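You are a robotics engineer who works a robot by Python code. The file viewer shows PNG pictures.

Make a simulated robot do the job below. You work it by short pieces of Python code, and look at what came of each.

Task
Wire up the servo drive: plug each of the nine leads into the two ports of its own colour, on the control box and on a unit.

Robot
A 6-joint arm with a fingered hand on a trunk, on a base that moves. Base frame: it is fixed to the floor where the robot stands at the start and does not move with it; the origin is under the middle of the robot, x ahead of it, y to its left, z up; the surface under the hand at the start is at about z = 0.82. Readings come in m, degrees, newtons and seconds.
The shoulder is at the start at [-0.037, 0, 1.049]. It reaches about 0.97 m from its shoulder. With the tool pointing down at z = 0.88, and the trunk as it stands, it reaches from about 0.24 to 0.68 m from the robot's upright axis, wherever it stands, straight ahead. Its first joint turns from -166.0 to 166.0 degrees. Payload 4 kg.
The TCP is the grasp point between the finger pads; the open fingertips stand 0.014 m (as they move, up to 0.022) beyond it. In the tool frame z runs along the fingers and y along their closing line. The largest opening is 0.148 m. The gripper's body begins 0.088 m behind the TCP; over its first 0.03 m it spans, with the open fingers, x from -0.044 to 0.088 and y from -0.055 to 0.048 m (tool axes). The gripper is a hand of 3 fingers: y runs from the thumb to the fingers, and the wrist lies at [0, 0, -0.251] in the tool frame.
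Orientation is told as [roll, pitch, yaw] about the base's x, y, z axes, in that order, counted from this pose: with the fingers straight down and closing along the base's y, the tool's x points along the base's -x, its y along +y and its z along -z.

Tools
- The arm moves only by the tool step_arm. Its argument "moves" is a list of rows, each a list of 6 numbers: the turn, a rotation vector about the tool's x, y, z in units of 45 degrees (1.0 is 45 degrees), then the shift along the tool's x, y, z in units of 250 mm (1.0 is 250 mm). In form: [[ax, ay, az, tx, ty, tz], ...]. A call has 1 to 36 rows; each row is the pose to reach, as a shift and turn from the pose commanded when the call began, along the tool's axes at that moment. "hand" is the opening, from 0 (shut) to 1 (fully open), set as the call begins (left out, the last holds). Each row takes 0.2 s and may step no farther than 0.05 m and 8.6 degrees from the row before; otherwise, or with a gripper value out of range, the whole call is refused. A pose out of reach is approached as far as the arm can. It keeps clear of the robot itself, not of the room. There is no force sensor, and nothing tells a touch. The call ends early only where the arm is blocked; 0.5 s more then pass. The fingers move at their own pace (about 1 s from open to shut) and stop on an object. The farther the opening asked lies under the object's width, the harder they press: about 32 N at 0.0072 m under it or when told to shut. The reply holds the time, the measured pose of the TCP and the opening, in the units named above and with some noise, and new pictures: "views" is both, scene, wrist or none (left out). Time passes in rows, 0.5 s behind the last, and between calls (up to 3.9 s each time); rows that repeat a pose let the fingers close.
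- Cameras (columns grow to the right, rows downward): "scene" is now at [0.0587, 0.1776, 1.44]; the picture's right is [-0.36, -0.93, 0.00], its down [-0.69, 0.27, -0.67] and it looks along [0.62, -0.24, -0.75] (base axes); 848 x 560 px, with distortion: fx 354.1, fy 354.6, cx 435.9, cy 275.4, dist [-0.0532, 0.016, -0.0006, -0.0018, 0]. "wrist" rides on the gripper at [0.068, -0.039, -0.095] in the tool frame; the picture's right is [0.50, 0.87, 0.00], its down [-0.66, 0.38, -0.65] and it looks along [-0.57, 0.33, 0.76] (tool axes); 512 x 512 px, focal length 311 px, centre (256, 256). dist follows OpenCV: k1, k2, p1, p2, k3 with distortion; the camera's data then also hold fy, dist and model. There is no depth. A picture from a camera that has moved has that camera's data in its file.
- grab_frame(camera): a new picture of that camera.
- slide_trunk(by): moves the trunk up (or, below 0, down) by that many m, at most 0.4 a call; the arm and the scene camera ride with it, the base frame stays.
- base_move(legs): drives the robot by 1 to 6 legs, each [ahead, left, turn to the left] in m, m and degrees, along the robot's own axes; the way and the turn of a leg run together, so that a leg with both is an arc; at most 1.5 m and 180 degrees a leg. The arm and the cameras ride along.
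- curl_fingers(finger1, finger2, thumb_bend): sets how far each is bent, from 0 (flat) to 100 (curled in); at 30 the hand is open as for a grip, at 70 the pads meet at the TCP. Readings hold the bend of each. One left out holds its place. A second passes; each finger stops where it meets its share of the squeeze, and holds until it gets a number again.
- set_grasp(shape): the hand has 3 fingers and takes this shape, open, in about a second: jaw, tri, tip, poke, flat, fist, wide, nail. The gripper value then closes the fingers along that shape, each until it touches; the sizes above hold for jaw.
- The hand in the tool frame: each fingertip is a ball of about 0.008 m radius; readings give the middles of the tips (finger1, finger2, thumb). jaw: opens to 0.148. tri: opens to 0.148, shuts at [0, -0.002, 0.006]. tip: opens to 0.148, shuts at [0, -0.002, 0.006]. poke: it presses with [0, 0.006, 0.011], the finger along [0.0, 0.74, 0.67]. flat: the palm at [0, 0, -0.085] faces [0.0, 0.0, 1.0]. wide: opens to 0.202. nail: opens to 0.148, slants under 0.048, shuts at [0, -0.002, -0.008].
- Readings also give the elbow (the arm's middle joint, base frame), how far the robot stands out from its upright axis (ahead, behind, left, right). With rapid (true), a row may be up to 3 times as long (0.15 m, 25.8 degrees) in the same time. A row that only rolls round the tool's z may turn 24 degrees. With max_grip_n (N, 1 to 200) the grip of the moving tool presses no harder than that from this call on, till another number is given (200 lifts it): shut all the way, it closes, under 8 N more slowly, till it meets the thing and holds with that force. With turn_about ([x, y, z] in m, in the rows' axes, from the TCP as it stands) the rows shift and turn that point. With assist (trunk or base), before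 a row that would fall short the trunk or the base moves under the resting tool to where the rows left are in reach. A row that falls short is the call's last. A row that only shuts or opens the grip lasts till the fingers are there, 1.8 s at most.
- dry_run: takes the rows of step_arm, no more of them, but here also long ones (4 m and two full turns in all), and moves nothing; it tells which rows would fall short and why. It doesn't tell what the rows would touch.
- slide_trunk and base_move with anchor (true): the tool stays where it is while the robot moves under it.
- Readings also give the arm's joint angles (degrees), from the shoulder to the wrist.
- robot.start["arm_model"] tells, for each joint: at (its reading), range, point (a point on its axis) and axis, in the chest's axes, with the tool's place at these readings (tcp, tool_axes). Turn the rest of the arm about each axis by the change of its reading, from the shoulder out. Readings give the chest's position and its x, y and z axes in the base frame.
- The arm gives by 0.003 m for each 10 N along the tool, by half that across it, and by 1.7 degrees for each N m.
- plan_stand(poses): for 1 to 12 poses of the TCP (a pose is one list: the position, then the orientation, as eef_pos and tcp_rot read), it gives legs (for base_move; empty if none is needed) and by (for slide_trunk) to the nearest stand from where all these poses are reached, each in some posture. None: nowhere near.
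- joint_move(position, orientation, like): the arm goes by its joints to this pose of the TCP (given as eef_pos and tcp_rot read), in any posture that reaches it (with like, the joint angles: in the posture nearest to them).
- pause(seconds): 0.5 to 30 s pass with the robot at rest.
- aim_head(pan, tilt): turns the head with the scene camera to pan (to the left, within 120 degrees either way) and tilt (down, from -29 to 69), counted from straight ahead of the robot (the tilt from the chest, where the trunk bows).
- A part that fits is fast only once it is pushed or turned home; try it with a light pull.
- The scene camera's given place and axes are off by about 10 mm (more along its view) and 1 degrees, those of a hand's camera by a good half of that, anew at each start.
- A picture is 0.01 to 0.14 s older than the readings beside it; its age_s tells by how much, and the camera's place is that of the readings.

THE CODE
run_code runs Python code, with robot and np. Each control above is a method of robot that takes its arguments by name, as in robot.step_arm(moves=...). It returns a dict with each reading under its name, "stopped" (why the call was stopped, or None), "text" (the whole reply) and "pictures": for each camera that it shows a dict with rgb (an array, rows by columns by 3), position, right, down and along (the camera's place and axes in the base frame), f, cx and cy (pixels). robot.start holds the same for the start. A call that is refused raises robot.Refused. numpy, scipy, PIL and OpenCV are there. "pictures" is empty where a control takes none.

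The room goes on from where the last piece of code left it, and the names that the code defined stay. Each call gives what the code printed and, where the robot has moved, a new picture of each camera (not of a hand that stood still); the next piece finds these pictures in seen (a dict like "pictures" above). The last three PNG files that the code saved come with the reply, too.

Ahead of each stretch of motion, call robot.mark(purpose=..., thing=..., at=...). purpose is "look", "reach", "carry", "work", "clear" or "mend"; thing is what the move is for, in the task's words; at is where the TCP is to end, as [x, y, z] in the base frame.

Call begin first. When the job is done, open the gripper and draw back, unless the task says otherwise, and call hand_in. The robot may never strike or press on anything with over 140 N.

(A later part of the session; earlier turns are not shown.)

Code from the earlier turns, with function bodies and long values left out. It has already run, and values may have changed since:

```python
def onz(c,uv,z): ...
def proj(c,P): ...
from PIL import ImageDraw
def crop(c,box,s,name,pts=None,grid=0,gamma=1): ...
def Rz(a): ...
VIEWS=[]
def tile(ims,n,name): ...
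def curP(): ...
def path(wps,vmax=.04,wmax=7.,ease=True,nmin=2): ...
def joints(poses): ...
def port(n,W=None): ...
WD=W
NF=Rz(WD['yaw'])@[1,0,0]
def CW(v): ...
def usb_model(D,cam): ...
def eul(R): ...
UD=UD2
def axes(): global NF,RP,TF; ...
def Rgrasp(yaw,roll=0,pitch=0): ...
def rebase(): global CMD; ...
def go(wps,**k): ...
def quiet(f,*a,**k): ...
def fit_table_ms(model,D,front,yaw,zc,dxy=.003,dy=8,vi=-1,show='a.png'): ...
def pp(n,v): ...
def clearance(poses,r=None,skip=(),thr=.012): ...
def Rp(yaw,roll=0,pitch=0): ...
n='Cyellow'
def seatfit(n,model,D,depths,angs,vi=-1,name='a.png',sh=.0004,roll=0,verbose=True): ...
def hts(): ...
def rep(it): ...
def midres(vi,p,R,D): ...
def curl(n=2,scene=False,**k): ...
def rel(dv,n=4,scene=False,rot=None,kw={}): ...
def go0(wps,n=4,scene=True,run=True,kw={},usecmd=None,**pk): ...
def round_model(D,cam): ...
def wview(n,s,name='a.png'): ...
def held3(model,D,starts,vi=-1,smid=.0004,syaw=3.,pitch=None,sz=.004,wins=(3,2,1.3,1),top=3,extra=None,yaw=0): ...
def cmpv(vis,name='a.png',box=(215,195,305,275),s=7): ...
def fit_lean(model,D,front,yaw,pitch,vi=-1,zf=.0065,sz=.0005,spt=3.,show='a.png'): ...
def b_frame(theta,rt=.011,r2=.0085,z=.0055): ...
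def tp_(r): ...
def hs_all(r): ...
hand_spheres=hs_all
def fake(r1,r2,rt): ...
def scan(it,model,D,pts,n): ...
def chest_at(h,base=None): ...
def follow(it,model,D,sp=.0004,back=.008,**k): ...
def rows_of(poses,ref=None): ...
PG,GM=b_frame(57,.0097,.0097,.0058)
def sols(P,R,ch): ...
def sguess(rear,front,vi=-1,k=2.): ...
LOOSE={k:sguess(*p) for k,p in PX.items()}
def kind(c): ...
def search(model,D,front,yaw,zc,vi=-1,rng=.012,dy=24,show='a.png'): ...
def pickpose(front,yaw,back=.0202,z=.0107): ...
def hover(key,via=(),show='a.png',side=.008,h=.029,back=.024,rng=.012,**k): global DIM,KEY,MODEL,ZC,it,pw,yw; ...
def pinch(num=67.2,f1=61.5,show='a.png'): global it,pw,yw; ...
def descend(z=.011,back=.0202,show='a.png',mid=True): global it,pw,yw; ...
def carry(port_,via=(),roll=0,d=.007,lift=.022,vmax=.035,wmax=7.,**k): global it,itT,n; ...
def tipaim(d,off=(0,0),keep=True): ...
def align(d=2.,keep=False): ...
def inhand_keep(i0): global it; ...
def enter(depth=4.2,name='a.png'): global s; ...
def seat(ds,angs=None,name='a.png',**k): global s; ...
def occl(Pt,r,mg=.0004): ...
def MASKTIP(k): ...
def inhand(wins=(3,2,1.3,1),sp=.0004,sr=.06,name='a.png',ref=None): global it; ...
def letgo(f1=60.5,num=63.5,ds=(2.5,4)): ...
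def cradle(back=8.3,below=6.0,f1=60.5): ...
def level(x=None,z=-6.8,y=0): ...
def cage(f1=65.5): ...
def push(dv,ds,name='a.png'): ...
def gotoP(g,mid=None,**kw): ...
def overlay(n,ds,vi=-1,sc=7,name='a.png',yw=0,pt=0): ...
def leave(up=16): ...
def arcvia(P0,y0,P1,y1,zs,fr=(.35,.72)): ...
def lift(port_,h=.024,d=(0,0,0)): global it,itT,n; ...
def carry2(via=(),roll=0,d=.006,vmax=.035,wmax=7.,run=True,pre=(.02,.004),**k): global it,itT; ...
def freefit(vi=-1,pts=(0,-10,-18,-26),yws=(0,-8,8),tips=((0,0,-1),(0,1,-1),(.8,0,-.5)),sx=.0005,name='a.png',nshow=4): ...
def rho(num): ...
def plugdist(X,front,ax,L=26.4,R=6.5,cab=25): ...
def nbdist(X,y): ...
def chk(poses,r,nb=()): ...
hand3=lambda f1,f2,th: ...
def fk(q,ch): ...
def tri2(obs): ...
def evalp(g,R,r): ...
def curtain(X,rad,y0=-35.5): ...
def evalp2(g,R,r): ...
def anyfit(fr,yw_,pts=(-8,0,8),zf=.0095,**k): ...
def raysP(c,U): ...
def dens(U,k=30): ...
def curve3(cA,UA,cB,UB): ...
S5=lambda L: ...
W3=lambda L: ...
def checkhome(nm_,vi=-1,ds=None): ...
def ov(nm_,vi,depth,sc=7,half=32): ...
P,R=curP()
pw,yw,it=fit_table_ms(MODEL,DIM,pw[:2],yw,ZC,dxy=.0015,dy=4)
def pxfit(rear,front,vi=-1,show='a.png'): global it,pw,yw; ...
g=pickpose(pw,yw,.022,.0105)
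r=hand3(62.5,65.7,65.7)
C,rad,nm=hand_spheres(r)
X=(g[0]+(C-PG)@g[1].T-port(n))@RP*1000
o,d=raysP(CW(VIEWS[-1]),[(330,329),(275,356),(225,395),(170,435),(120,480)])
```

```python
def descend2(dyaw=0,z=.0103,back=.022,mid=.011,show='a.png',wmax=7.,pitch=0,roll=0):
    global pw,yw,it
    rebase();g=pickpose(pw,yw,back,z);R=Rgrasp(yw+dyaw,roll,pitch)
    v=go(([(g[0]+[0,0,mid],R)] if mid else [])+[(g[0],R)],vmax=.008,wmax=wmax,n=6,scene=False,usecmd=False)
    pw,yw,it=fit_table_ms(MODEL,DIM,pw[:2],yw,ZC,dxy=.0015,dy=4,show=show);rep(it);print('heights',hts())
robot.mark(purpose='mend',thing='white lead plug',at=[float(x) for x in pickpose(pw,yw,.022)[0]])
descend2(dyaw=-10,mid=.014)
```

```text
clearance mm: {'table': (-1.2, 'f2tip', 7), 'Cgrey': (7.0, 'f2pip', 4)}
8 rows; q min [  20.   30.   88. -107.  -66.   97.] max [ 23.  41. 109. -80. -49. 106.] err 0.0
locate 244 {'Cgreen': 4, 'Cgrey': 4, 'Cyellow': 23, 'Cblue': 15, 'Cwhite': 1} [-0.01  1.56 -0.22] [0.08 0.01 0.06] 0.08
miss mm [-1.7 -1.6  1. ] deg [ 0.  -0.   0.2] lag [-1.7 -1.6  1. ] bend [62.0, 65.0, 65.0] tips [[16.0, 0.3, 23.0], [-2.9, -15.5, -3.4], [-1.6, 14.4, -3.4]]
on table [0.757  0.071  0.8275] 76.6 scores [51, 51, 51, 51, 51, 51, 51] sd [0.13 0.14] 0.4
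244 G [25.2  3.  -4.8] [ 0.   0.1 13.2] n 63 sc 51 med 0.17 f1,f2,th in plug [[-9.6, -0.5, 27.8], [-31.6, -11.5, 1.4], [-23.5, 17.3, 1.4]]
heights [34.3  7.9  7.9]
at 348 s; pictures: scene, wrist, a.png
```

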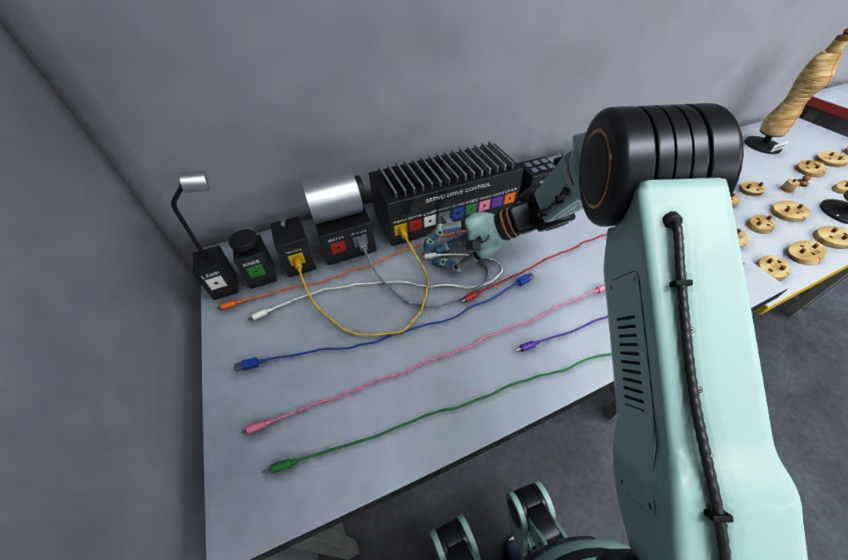

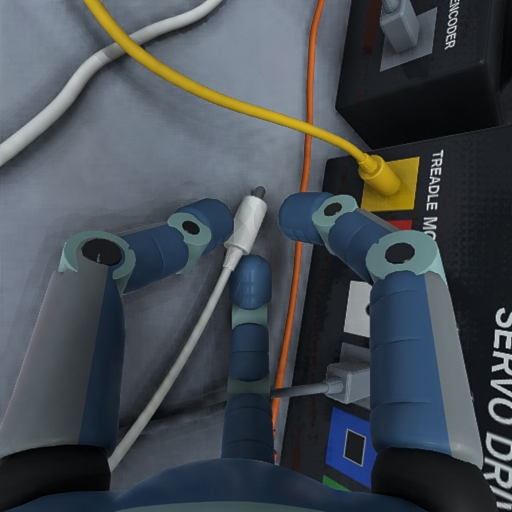

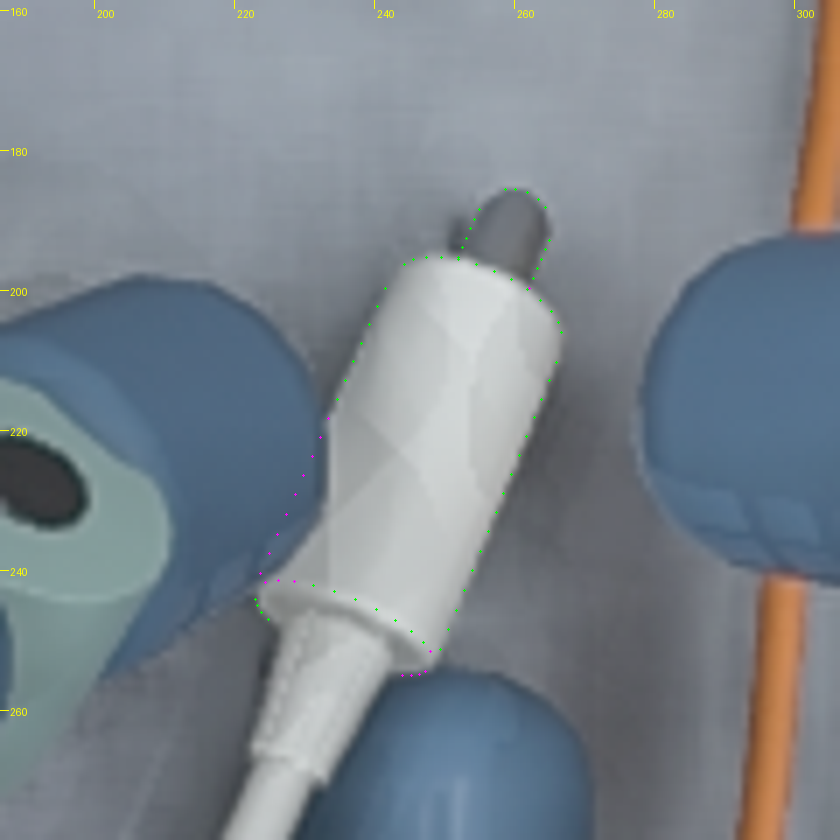

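```python
rebase();g=pickpose(pw,yw,.0195,.0104);R=Rgrasp(yw-9);P=curP()[0];lf=Rz(yw)[:,1]
mid=P+lf*((g[0]-P)@lf)+Rz(yw)[:,0]*.001+[0,0,.0003]
v=go([(mid,R),(g[0],R)],vmax=.004,n=6,scene=False,usecmd=False)
pw,yw,it=fit_table_ms(MODEL,DIM,pw[:2],yw,ZC,dxy=.0015,dy=4,show='b.png');rep(it);print('heights',hts())
```

```text
clearance mm: {'table': (-1.0, 'f2tip', 4)}
5 rows; q min [  22.   41.   84. -111.  -69.  105.] max [  23.   43.   88. -108.  -67.  107.] err 0.0
locate 245 {'Cred': 2, 'Cgrey': 5, 'Cyellow': 14, 'Ugrey': 33, 'Cblue': 13, 'Cwhite': 3} [-0.06  0.25  0.91] [0.06 0.04 0.04] 0.07
miss mm [0.9 1.  0.2] deg [ 0.1  0.1 -0.1] lag [0.9 1.  0.2] bend [62.0, 65.0, 66.0] tips [[16.0, 0.3, 23.0], [-2.9, -15.5, -3.4], [-1.1, 13.8, -3.0]]
on table [0.7579 0.0745 0.8275] 80.9 scores [24, 26, 23, 29, 25, 26, 24] sd [0.2  0.16] 0.5
245 G [21.5  4.  -4.1] [-0.1  0.  13.3] n 35 sc 29 med 0.15 f1,f2,th in plug [[-6.2, -2.4, 27.1], [-28.3, -13.3, 0.7], [-19.8, 14.8, 1.2]]
heights [33.6  7.2  7.7]
at 350 s; pictures: scene, wrist, b.png
```

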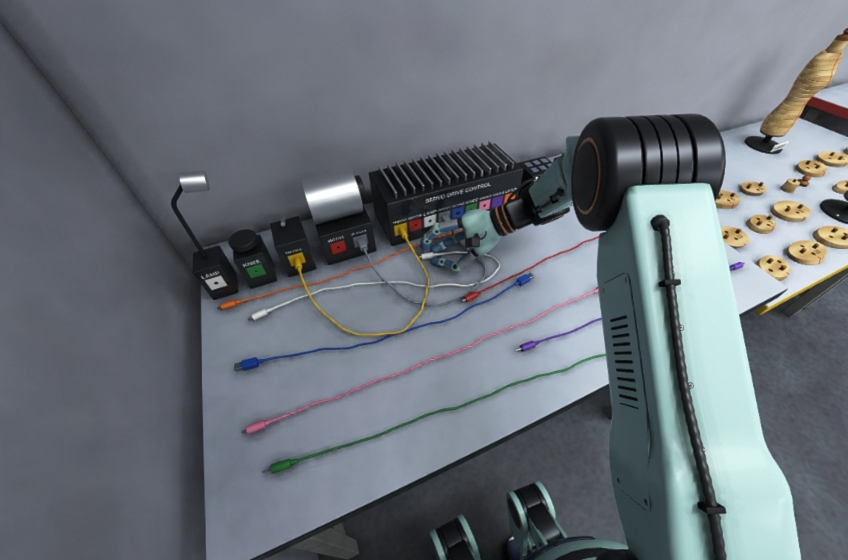

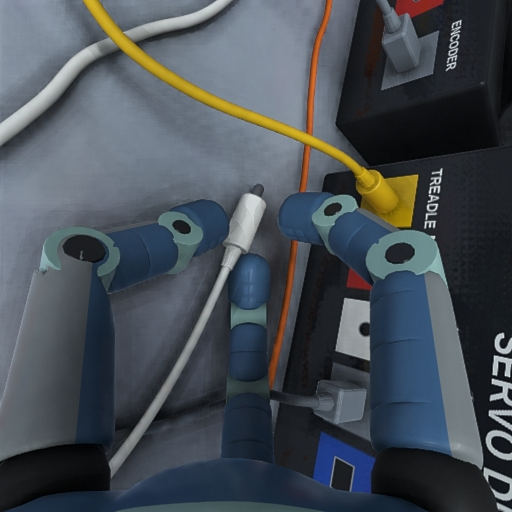

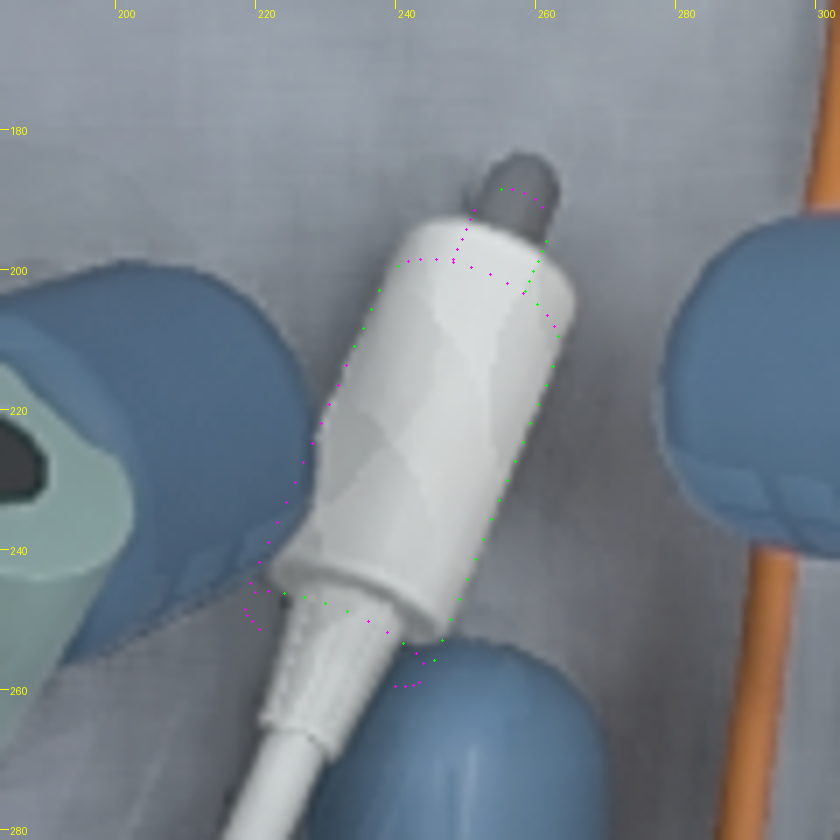

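```python
pxfit((234,247),(253,200),show=None);rep(it)
rebase();g=pickpose(pw,yw,.0195,.0106);R=Rgrasp(yw-11);P,R0=curP()
ps=[(P+[0,0,.006]-Rz(yw)[:,0]*.001,R0),(g[0]+[0,0,.009],R),(g[0],R)]
v=go(ps,vmax=.006,n=6,scene=False,usecmd=False)
pw,yw,it=fit_table_ms(MODEL,DIM,pw[:2],yw,ZC,dxy=.002,dy=4,show='b.png');rep(it);print('heights',hts())
```

```text
on table [0.7583 0.0776 0.8275] 81.2 scores [51, 51, 51, 51, 51, 51, 51] sd [0.12 0.14] 0.4
[-61.3  48.1 -38.6] 78.5
245 G [24.6  4.8 -4.2] [-0.1  0.1 13.6] n 61 sc 51 med 0.15 f1,f2,th in plug [[-9.5, -2.4, 27.2], [-31.5, -13.2, 0.7], [-22.8, 14.8, 1.2]]
clearance mm: {'table': (-0.8, 'f2tip', 6), 'Cgrey': (2.8, 'f2pip', 3)}
7 rows; q min [  22.   43.   81. -112.  -71.  107.] max [  22.   44.   84. -110.  -69.  108.] err 0.0
locate 246 {'Cred': 6, 'Cgrey': 7, 'Cyellow': 12, 'Ugrey': 33, 'Cblue': 11, 'Cwhite': 6} [0.27 1.51 0.61] [0.1  0.05 0.03] 0.05
miss mm [-0.2 -0.6  0.5] deg [-0.2  0.1  0. ] lag [-0.2 -0.6  0.5] bend [62.0, 65.0, 65.0] tips [[16.0, 0.3, 23.0], [-2.9, -15.5, -3.4], [-2.1, 14.7, -3.4]]
on table [0.761  0.0771 0.8275] 82.2 scores [24, 31, 20, 17, 25, 32, 23] sd [0.16 0.16] 0.6
246 G [20.3  1.1 -4.5] [-0.1 -0.1 11.9] n 42 sc 32 med 0.11 f1,f2,th in plug [[-4.3, 0.0, 27.5], [-26.1, -11.5, 1.1], [-19.1, 17.9, 1.2]]
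heights [34.   7.7  7.7]
at 352 s; pictures: scene, wrist, b.png
```

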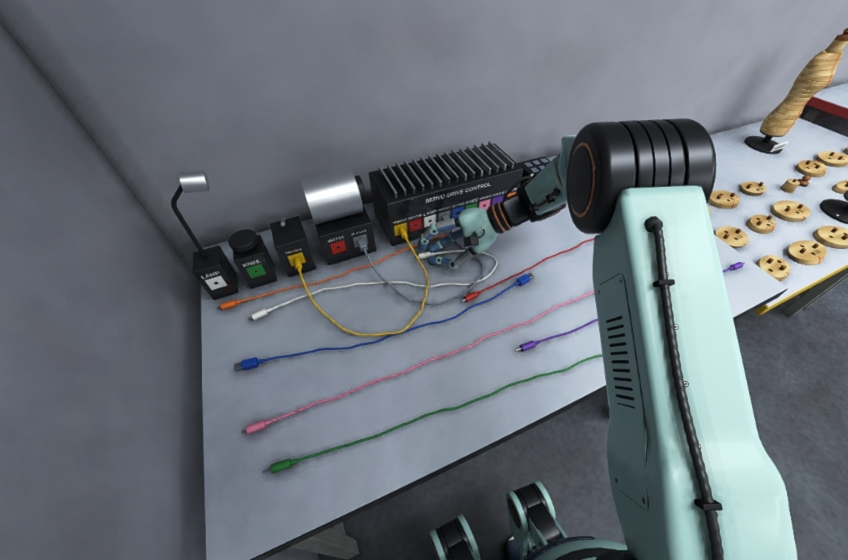

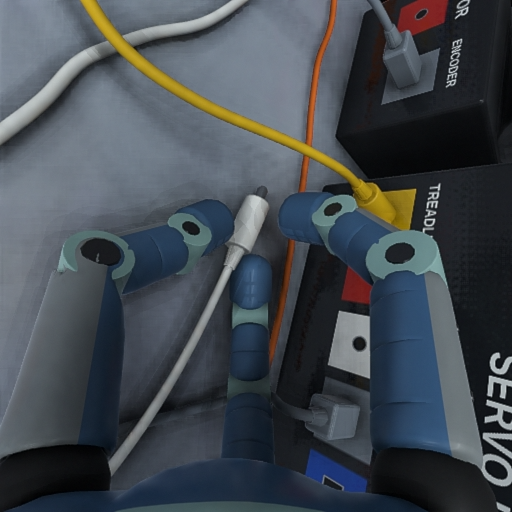

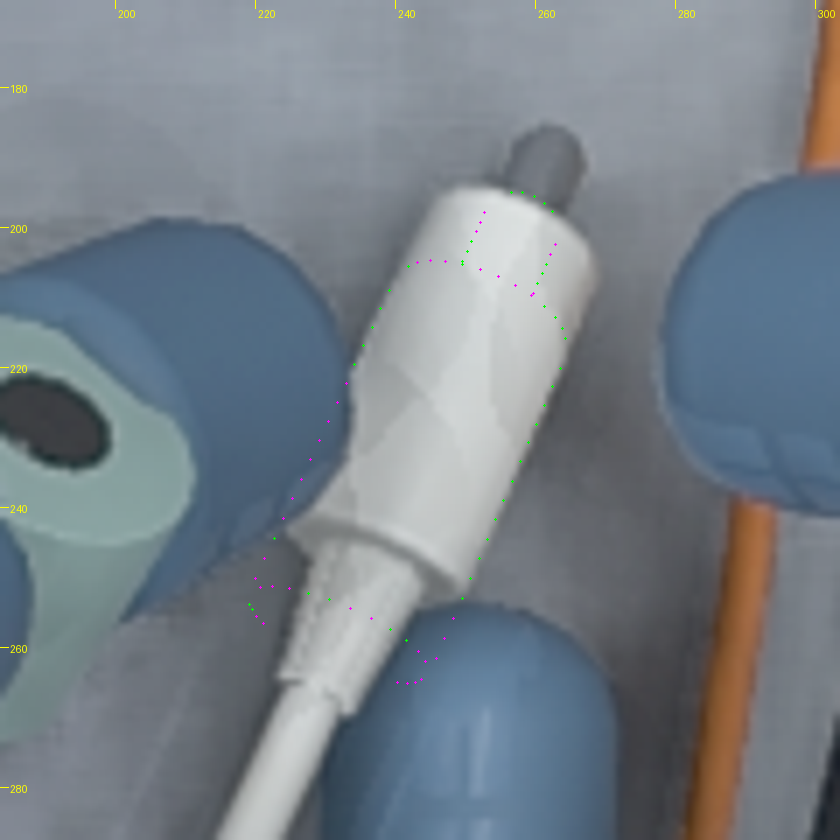

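```python
rebase();P,R0=curP()
v=go([(P+[0,0,.008]-Rz(yw)[:,0]*.001,R0),(P+[0,0,.017]+Rz(yw)[:,0]*.001,R0)],vmax=.008,n=2,scene=False,usecmd=False)
curl(finger1=63,finger2=64,thumb_bend=64.5,n=8)
pw,yw,it=search(MODEL,DIM,(.761,.080),80,ZC,rng=.012);print(((pw-port(n))@RP*1000).round(1));rep(it)
```

```text
clearance mm: {'table': (1.1, 'thtip', 0), 'Cgrey': (-6.3, 'f2pip', 4)}
5 rows; q min [  22.   43.   81. -113.  -71.  108.] max [  22.   44.   81. -113.  -71.  109.] err 0.0
locate 247 {'Cred': 18, 'Cgrey': 20, 'Cyellow': 8, 'Ugrey': 32, 'Cblue': 14, 'Cwhite': 17} [0.86 0.53 0.33] [0.07 0.04 0.07] 0.06
miss mm [-0.1  0.5 -3. ] deg [ 0.5  0.1 -0.1] lag [-0.1  0.5 -3. ] bend [62.0, 65.0, 65.0] tips [[16.0, 0.3, 23.0], [-3.8, -14.3, -5.6], [-1.6, 16.3, -3.9]]
locate 248 {'Cred': 15, 'Cgrey': 19, 'Cyellow': 9, 'Cblue': 14, 'Cwhite': 16} [1.04 0.19 0.03] [0.02 0.03 0.06] 0.08
bend [63.0, 64.0, 64.0] tips [[14.5, -0.4, 22.0], [-4.7, -15.1, -6.7], [-2.3, 16.4, -3.6]] lag [-0.4 -0.2 -2.5]
found [0.7626 0.0826 0.8275] 85.5 off guess [1.6 2.6] 5.5 scores [54, 54, 54, 54, 54] med 0.16
[-56.7  52.9 -38.6]
248 G [ 25.3   1.  -19.1] [-0.1  0.1 15.4] n 64 sc 54 med 0.16 f1,f2,th in plug [[-10.8, 1.5, 41.1], [-33.2, -7.5, 12.3], [-22.5, 22.2, 15.5]]
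at 354 s; pictures: scene, wrist, a.png
```

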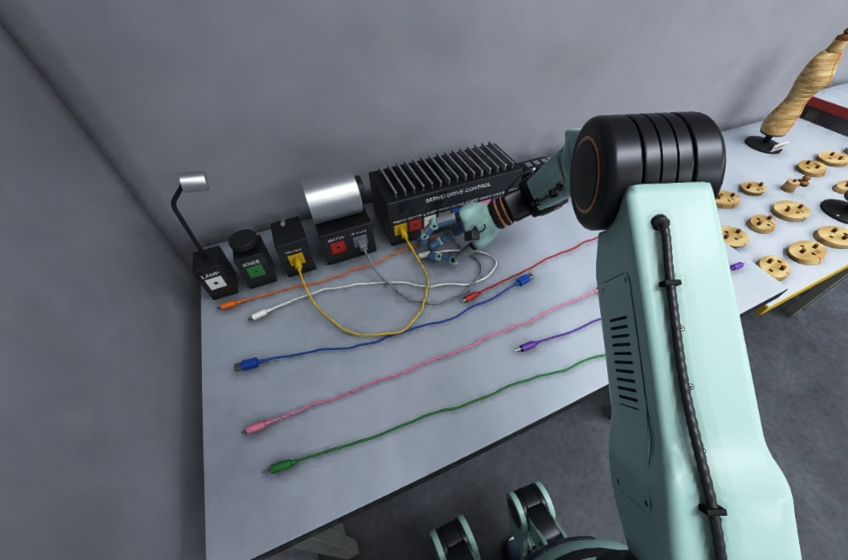

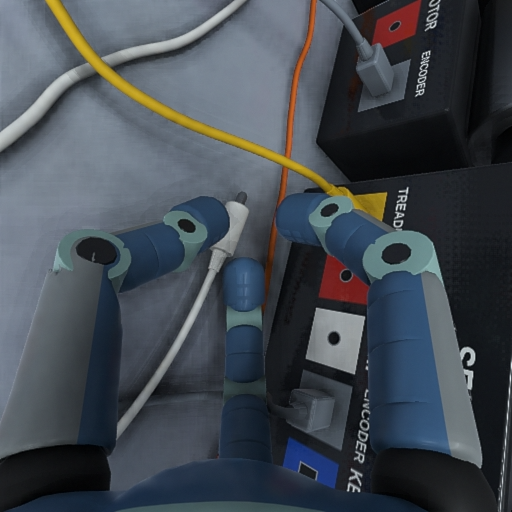

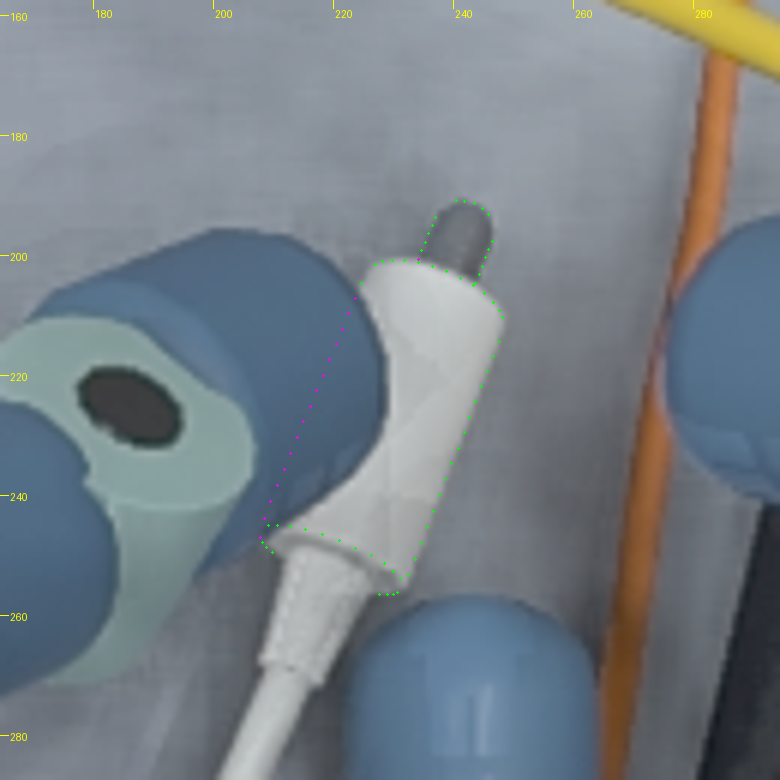

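```python
def go(wps,**k):
    pk={a:b for a,b in k.items() if a in('vmax','wmax','ease','nmin')};allow=k.pop('allow',-.002);first=k.pop('first',0)
    out=clearance(path(wps,**pk)[first:],skip=k.pop('skip',()))
    bad={a:round(b[0]*1000,1) for a,b in out.items() if b[0]<(allow if a!='table' else min(allow,-.0025))}
    if k.get('run',True): assert not bad,'too close %s'%bad
    return go0(wps,**k)
rebase();g=pickpose(pw,yw,.0165,.0113);R=Rgrasp(62.7)
v=go([(g[0]+[0,0,.0105],R),(g[0],R)],vmax=.006,wmax=4,n=6,scene=False,usecmd=False,first=2)
pw,yw,it=search(MODEL,DIM,pw[:2],yw,ZC,rng=.007,dy=12);print(((pw-port(n))@RP*1000).round(1));rep(it);print('heights',hts())
```

```text
clearance mm: {'table': (-3.4, 'f2tip', 4), 'Cgrey': (0.2, 'f2pip', 0)}
Traceback (most recent call last):
  File "code346", line 8, in <module>
    v=go([(g[0]+[0,0,.0105],R),(g[0],R)],vmax=.006,wmax=4,n=6,scene=False,usecmd=False,first=2)
  File "code346", line 5, in go
    if k.get('run',True): assert not bad,'too close %s'%bad
                                 ^^^^^^^
AssertionError: too close {'table': np.float64(-3.4)}
at 354 s; pictures: none, as the robot has not moved
```

```python
def go(wps,**k):
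    pk={a:b for a,b in k.items() if a in('vmax','wmax','ease','nmin')};allow=k.pop('allow',-.002);first=k.pop('first',0);r=k.pop('r',None);tb=k.pop('tb',-.0025)
    out=clearance(path(wps,**pk)[first:],r=r,skip=k.pop('skip',()))
    bad={a:round(b[0]*1000,1) for a,b in out.items() if b[0]<(allow if a!='table' else tb)}
    if k.get('run',True): assert not bad,'too close %s'%bad
    return go0(wps,**k)
g=pickpose(pw,yw,.0165,.0113-.002);R=Rgrasp(62.7)
v=go([(g[0]+[0,0,.0105],R),(g[0],R)],vmax=.006,wmax=4,n=6,scene=False,usecmd=False,first=2,r=hand3(63,64,64.5),tb=-.004)
pw,yw,it=search(MODEL,DIM,pw[:2],yw,ZC,rng=.007,dy=12);print(((pw-port(n))@RP*1000).round(1));rep(it);print('heights',hts())
```

```text
clearance mm: {'table': (-2.5, 'f2tip', 4), 'Cgrey': (1.5, 'f2pip', 0)}
7 rows; q min [  21.   40.   82. -112.  -71.  106.] max [  22.   42.   88. -106.  -64.  109.] err 0.0
locate 249 {'Cred': 8, 'Cgrey': 8, 'Cyellow': 13, 'Ugrey': 33, 'Cblue': 8, 'Cwhite': 7} [ 0.12 -0.08 -0.4 ] [ 0.06 -0.    0.01] 0.07
miss mm [1.  0.5 2.2] deg [-0.3 -0.2  0.3] lag [1.  0.5 2.2] bend [63.0, 64.0, 64.0] tips [[14.0, 0.8, 21.9], [-2.0, -16.8, -3.6], [-2.9, 15.6, -2.9]]
found [0.7631 0.0825 0.8275] 83.6 off guess [ 0.5 -0.1] -1.9 scores [54, 54, 54, 54, 43] med 0.16
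[-56.3  52.8 -38.6]
249 G [14.5  6.5 -5. ] [ 0.2 -0.2 20.6] n 66 sc 54 med 0.16 f1,f2,th in plug [[-2.4, -5.1, 26.9], [-23.6, -16.0, 1.6], [-13.1, 14.6, 2.1]]
heights [33.4  8.   8.6]
at 356 s; pictures: scene, wrist, a.png
```

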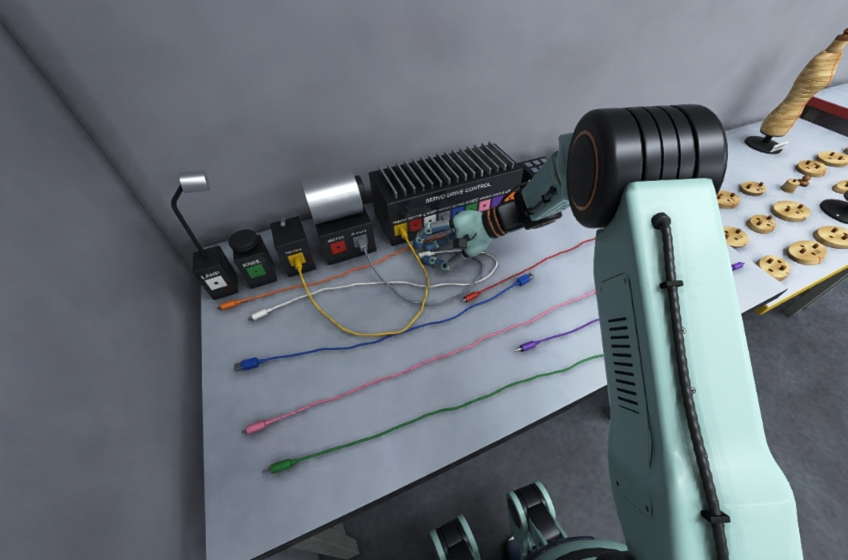

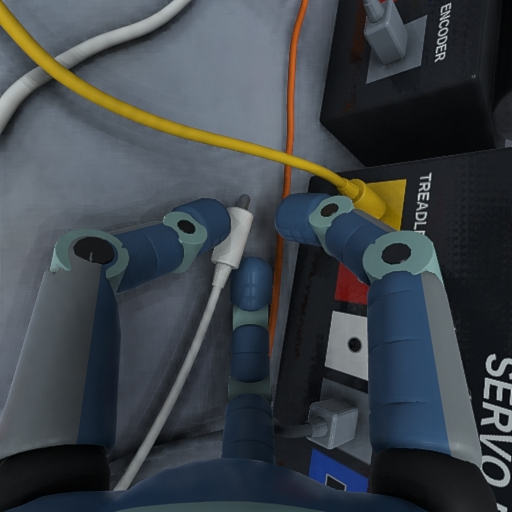

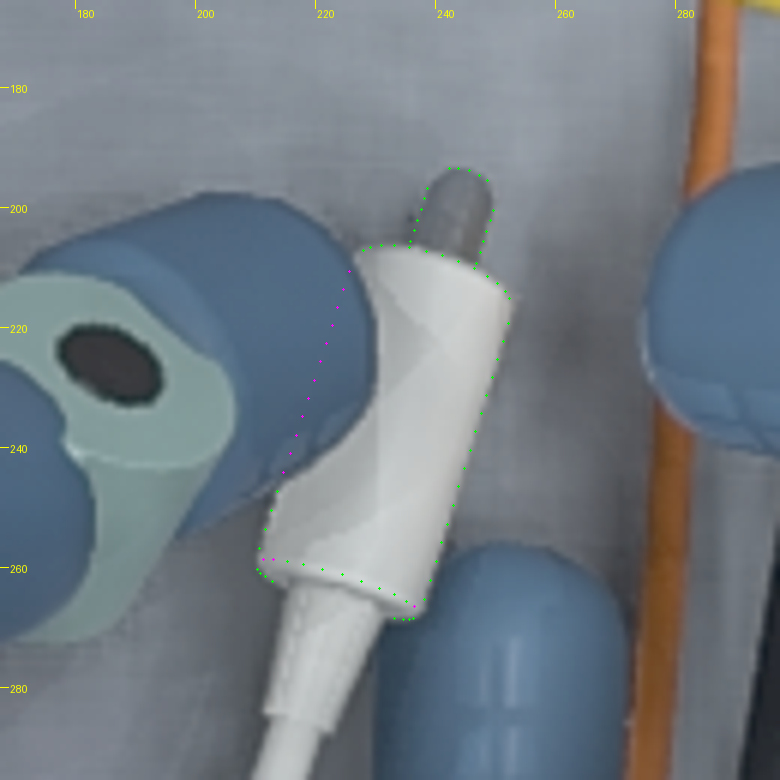

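```python
curl(finger1=63,finger2=67.2,thumb_bend=67.2,n=6)
pw,yw,it=search(MODEL,DIM,pw[:2],yw-4,ZC,rng=.005,dy=16,show='b.png');rep(it);print('heights',hts())
```

```text
locate 250 {'Cred': 9, 'Cgrey': 8, 'Cyellow': 13, 'Ugrey': 33, 'Cblue': 8, 'Cwhite': 8} [ 0.19 -0.18 -0.6 ] [ 0.05 -0.01  0.01] 0.07
bend [63.0, 67.0, 69.0] tips [[14.0, 0.8, 21.9], [-1.8, -12.7, -2.1], [0.4, 11.3, -2.9]] lag [1.2 0.3 2.6]
found [0.7702 0.0801 0.8275] 62.0 off guess [ 7.1 -2.4] -17.6 scores [39, 44, 32, 29, 23] med 0.13
250 G [15.7 -0.7 -5.4] [ 0.4  0.  -1.1] n 52 sc 44 med 0.13 f1,f2,th in plug [[-1.8, 1.6, 27.3], [-17.3, -12.3, 3.4], [-15.6, 11.7, 2.4]]
heights [33.8  9.9  8.9]
at 358 s; pictures: scene, wrist, b.png
```

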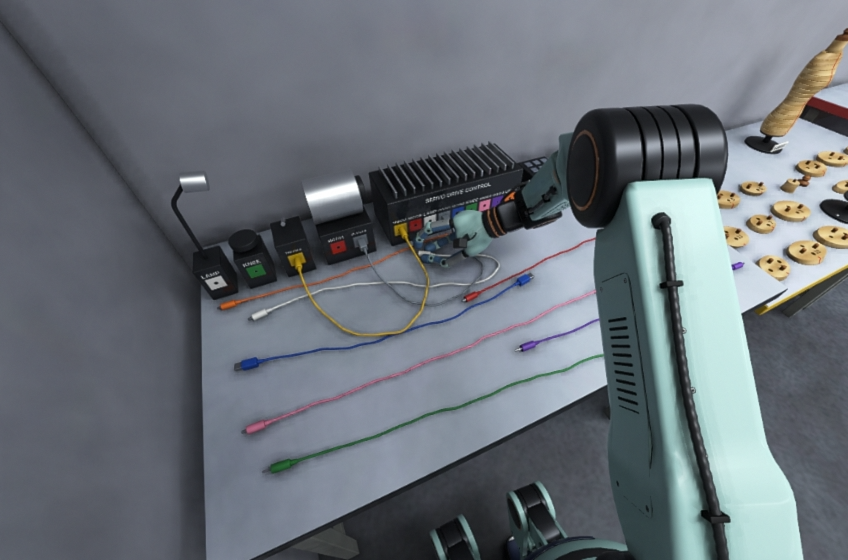

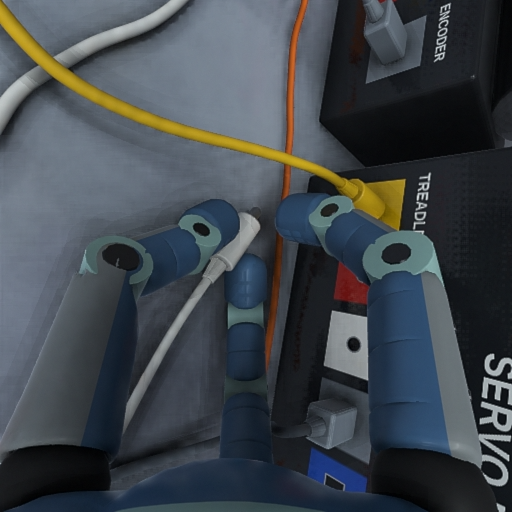

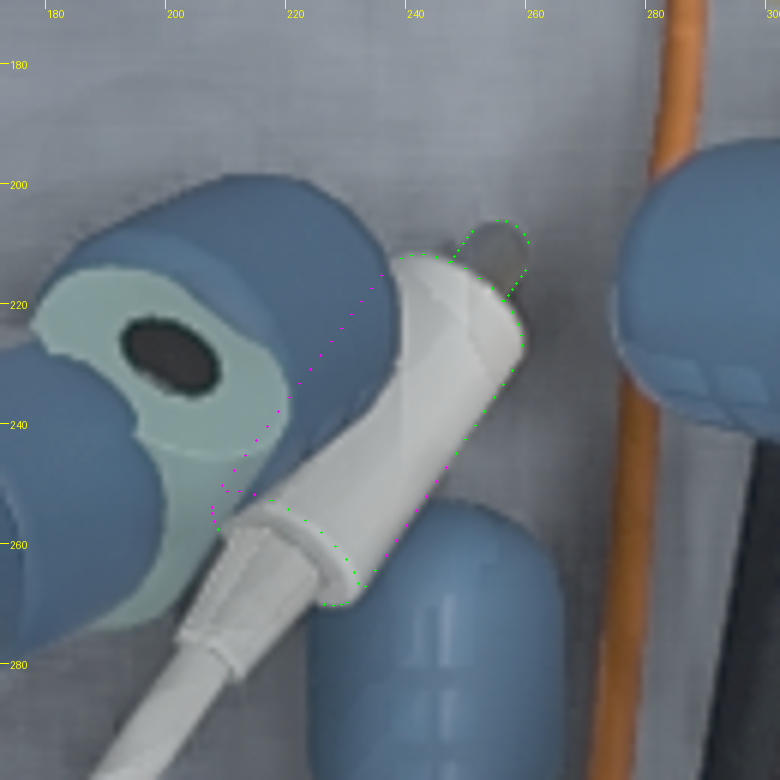

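```python
rebase();rel([(0,0,-1.5),(0,0,-3.2)],n=8)
pw,yw,it=fit_table_ms(MODEL,DIM,pw[:2],yw,ZC,dxy=.0015,dy=4,show='b.png');rep(it);print('heights',hts());cmpv([250,251],box=(190,185,290,285),s=7)
```

```text
(still moving for 1 frames)
locate 251 {'Cred': 7, 'Cgrey': 8, 'Cyellow': 13, 'Ugrey': 33, 'Cblue': 7, 'Cwhite': 7} [ 1.09  1.03 -0.96] [ 0.07 -0.01 -0.01] 0.08
moved [-0.45  0.45 -1.16] asked [ 0.   0.  -3.2] lag [-0.4  0.4  2. ] tips [[14.0, 0.8, 21.9], [1.4, -13.6, -0.5], [-0.1, 11.4, -2.0]]
on table [0.7711 0.0798 0.8275] 59.2 scores [42, 42, 42, 42, 42, 42, 42] sd [0.15 0.12] 0.3
251 G [15.6 -2.2 -4.3] [ 0.5  0.2 -3.9] n 49 sc 42 med 0.14 f1,f2,th in plug [[-1.9, 3.2, 26.1], [-13.4, -12.3, 3.8], [-16.6, 12.6, 2.1]]
heights [32.6 10.4  8.6]
at 359 s; pictures: scene, wrist, b.png, a.png
```

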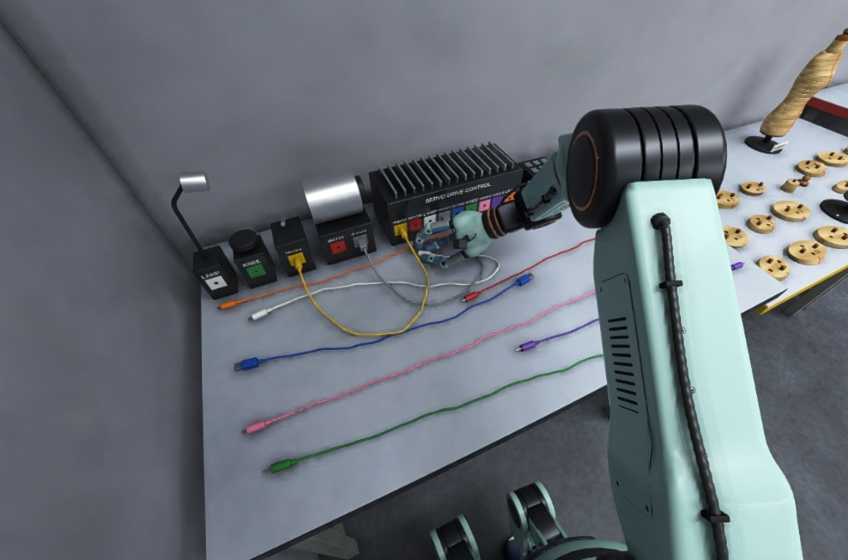

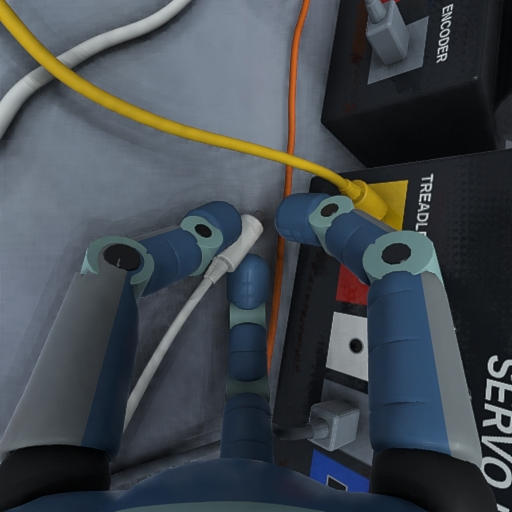

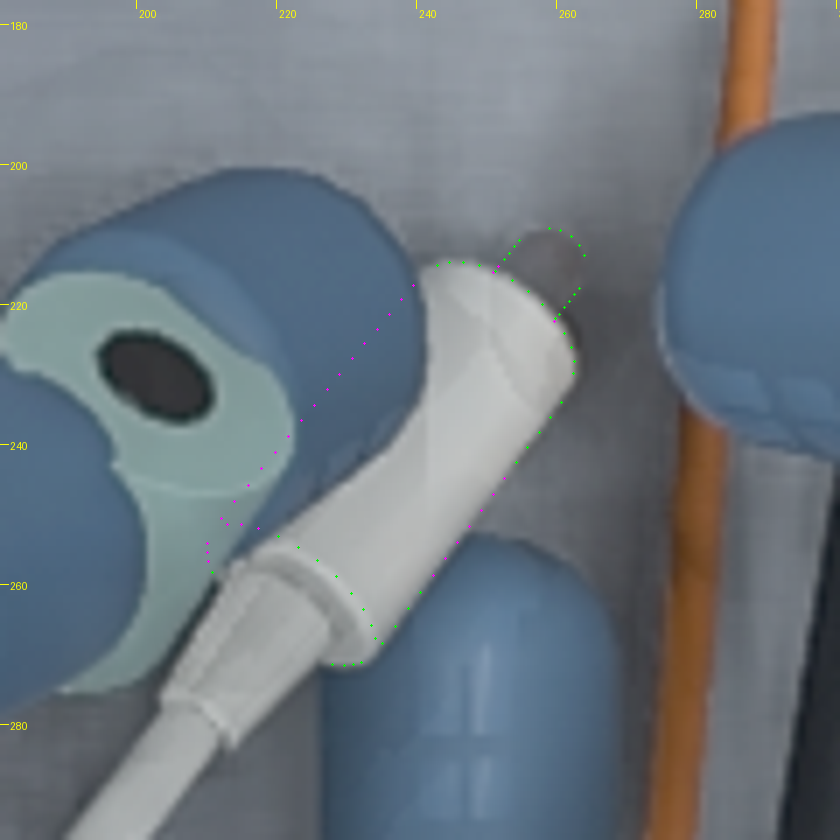

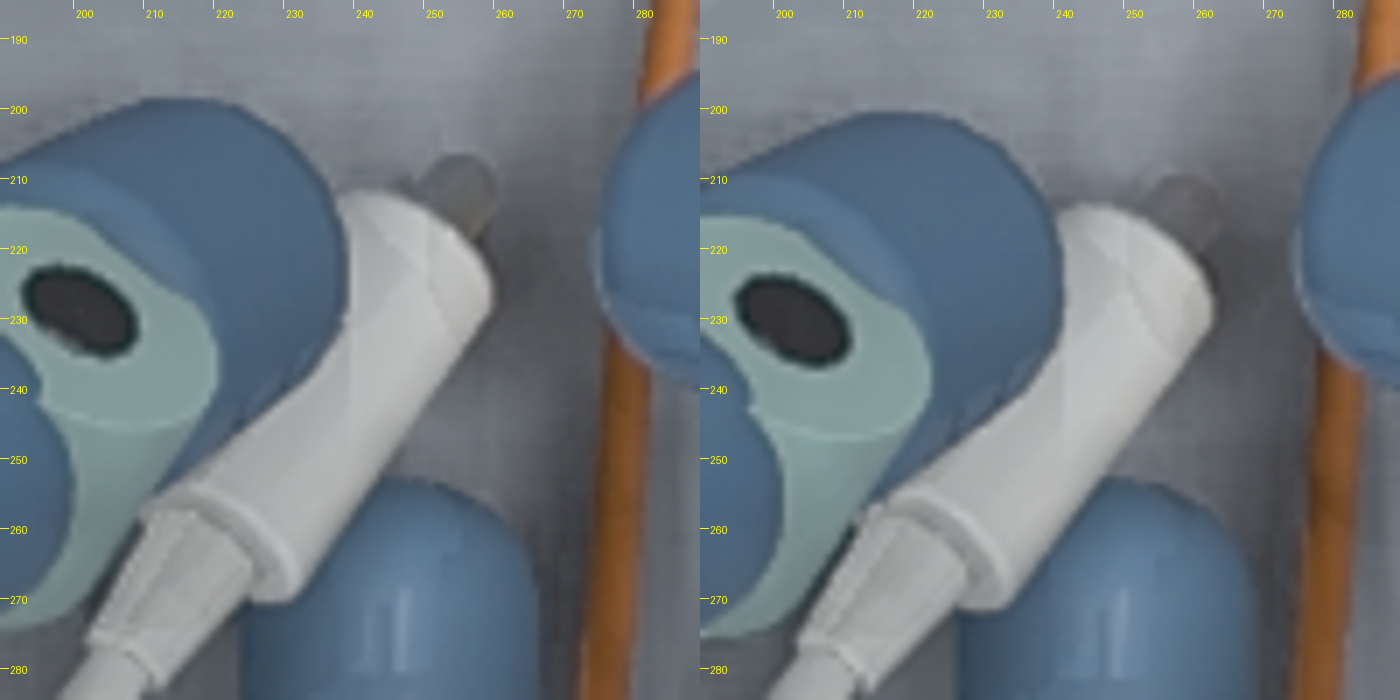

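```python
pw,yw,it250=quiet(search,MODEL,DIM,(.7702,.0801),62,ZC,vi=250,rng=.002,dy=4,show=None);it=it250;rep(it)
g0=(curP()[0]-port(n))@RP*1000;print(g0.round(1))
robot.mark(purpose='carry',thing='white lead plug',at=[float(x) for x in pp(n,(-24,0,5))])
via=[(pp(n,g0+[-5,1,7]),Rp(59)),(pp(n,(-80,35,-20)),Rp(52)),(pp(n,(-84,22,0)),Rp(30,-4)),(pp(n,(-68,5,9)),Rp(7,-11))]
carry2(via,roll=-12,d=.0075,vmax=.022,wmax=6,pre=(.014,.002))
```

```text
250 G [15.7 -0.7 -5.4] [ 0.4  0.  -1. ] n 52 sc 44 med 0.13 f1,f2,th in plug [[-1.8, 1.6, 27.3], [-17.3, -12.3, 3.4], [-15.6, 11.7, 2.4]]
[-58.1  37.2 -34.3]
clearance mm: {'unit': (10.0, 'f1tip', 13), 'table': (4.7, 'thdist', 0), 'Cgrey': (4.1, 'f2dip', 13)}
14 rows; q min [   4.   20.   89. -105.  -64.   47.] max [ 21.  40. 123.  -1. -28. 106.] err 0.0
locate 252 {'Cred': 44, 'Cgreen': 44, 'Cgrey': 7, 'Cyellow': 16, 'Cblue': 28, 'Cwhite': 19} [-0.21  1.58 -0.61] [ 0.04 -0.    0.02] 0.05
miss mm [ 0.4 -0.1 -2.7] deg [-0.1  0.3 -0.3] lag [ 0.4 -0.1 -2.7] bend [63.0, 67.0, 69.0] tips [[14.0, 0.8, 21.9], [-0.9, -12.4, -2.0], [0.1, 11.5, -4.3]]
[15, 12, 14, 10, 11]
252 G [15.5 -0.6 -5.7] [ 0.4  0.7 -0.5] n 22 sc 15 med 0.17 f1,f2,th in plug [[-1.8, 1.5, 27.6], [-16.3, -12.0, 3.6], [-15.5, 11.9, 1.1]]
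tip vs Cwhite (in, left, up) mm [-7.42 -0.11 -3.32] angles [-11.8   1.1   0.1]
at 362 s; pictures: scene, wrist, a.png
```

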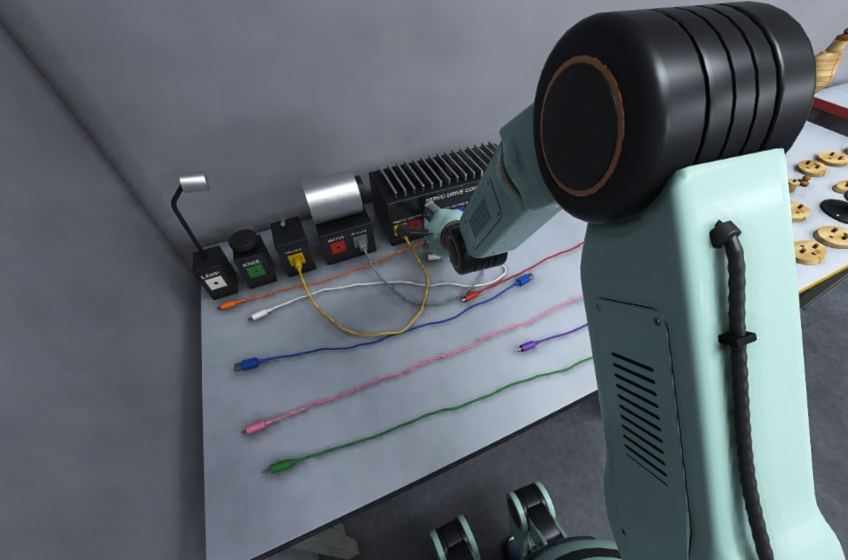

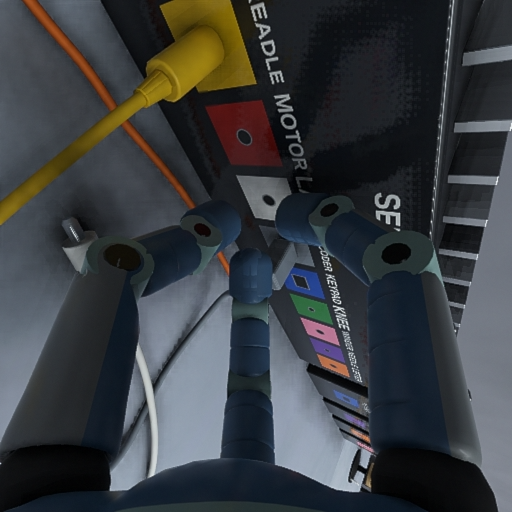

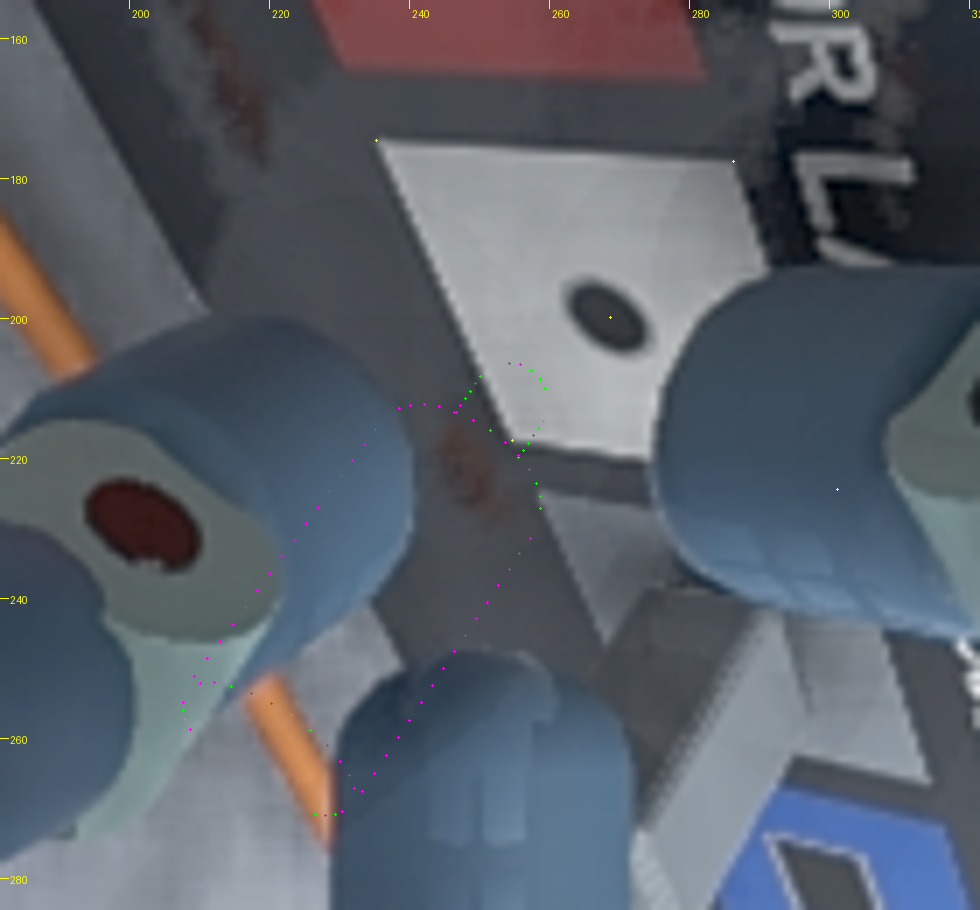

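```python
def tipedges(vi):
    im=VIEWS[vi]['w']['rgb'].astype(float);b=(im[...,2]-im[...,0])/(im.sum(2)+30)
    return b
ims=[]
for k in(238,226,227,250,252,202,203,161):
    im=crop(VIEWS[k]['w'],(185,185,285,285),4.6,None,gamma=.6,grid=10);d=ImageDraw.Draw(im)
    for x in(240,):d.line([(x+.5-185)*4.6,0,(x+.5-185)*4.6,460],fill=(255,0,0))
    for y in(201,247):d.line([0,(y+.5-185)*4.6,460,(y+.5-185)*4.6],fill=(255,0,0))
    d.text((300,440),str(k)+str(VIEWS[k]['r']['bend']),fill=(255,255,0));ims.append(im)
tile(ims,4,'a.png')
print(robot.start['text'] if 'text' in robot.start else robot.start.keys())
print({k:v for k,v in VIEWS[-1]['r'].items()})
```

```text
clock: 0.0
eef_pos: [0.3954, 0.0934, 1.1663]
tcp_rot: [0.0, 0.0, 0.1]
finger_gap: 0.1479
shape: jaw
bend: [30.0, 30.0, 30.0]
fingertips: [[0.0711, 0.0415, 0.0058], [-0.0715, 0.0412, 0.0065], [-0.0002, -0.0815, 0.0059]]
joint angles: [-14.4, -1.1, 0.0, 86.5, -2.6, 84.6, -75.6]
elbow: [0.0562, 0.0067, 1.4114]
trunk travel left (down, up): [-0.2, 0.117]
robot x, y, heading: [0.0034, -0.0029, -0.1]
stands out: [0.479, 0.309, 0.356, 0.26]
chest position: [-0.0657, 0.0006, 1.0533]
chest axes: [[0.9839, 0.0, -0.1789], [0.0, 1.0, 0.0], [0.1789, 0.0, 0.9839]]
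head pan, tilt: [-21.4, 48.2]
{'stopped': None, 'clock': 362.1, 'eef_pos': [0.7859, 0.034, 0.8737], 'tcp_rot': [47.5, 37.0, -123.3], 'finger_gap': 0.0153, 'shape': 'fingers', 'bend': [63.0, 67.0, 69.0], 'fingertips': [[0.0187, 0.0099, 0.0056], [-0.0123, 0.0072, 0.0061], [-0.0015, -0.0142, 0.0082]], 'joint angles': [3.8, 24.0, 0.0, 116.0, 0.0, -28.4, 46.4], 'elbow': [0.3775, 0.0671, 1.2939], "joints allow a turn about the tool's z of": [120.0, -220.0], 'trunk travel left (down, up)': [-0.16, 0.157], 'robot x, y, heading': [0.1661, 0.079, -0.2], 'stands out': [0.644, 0.315, 0.356, 0.26], 'chest position': [0.1004, 0.0807, 1.0163], 'chest axes': [[0.9813, -0.0056, -0.1926], [0.0057, 1.0, 0.0], [0.1926, -0.0011, 0.9813]], 'head pan, tilt': [-21.4, 48.2]}
at 362 s; pictures: a.png
```

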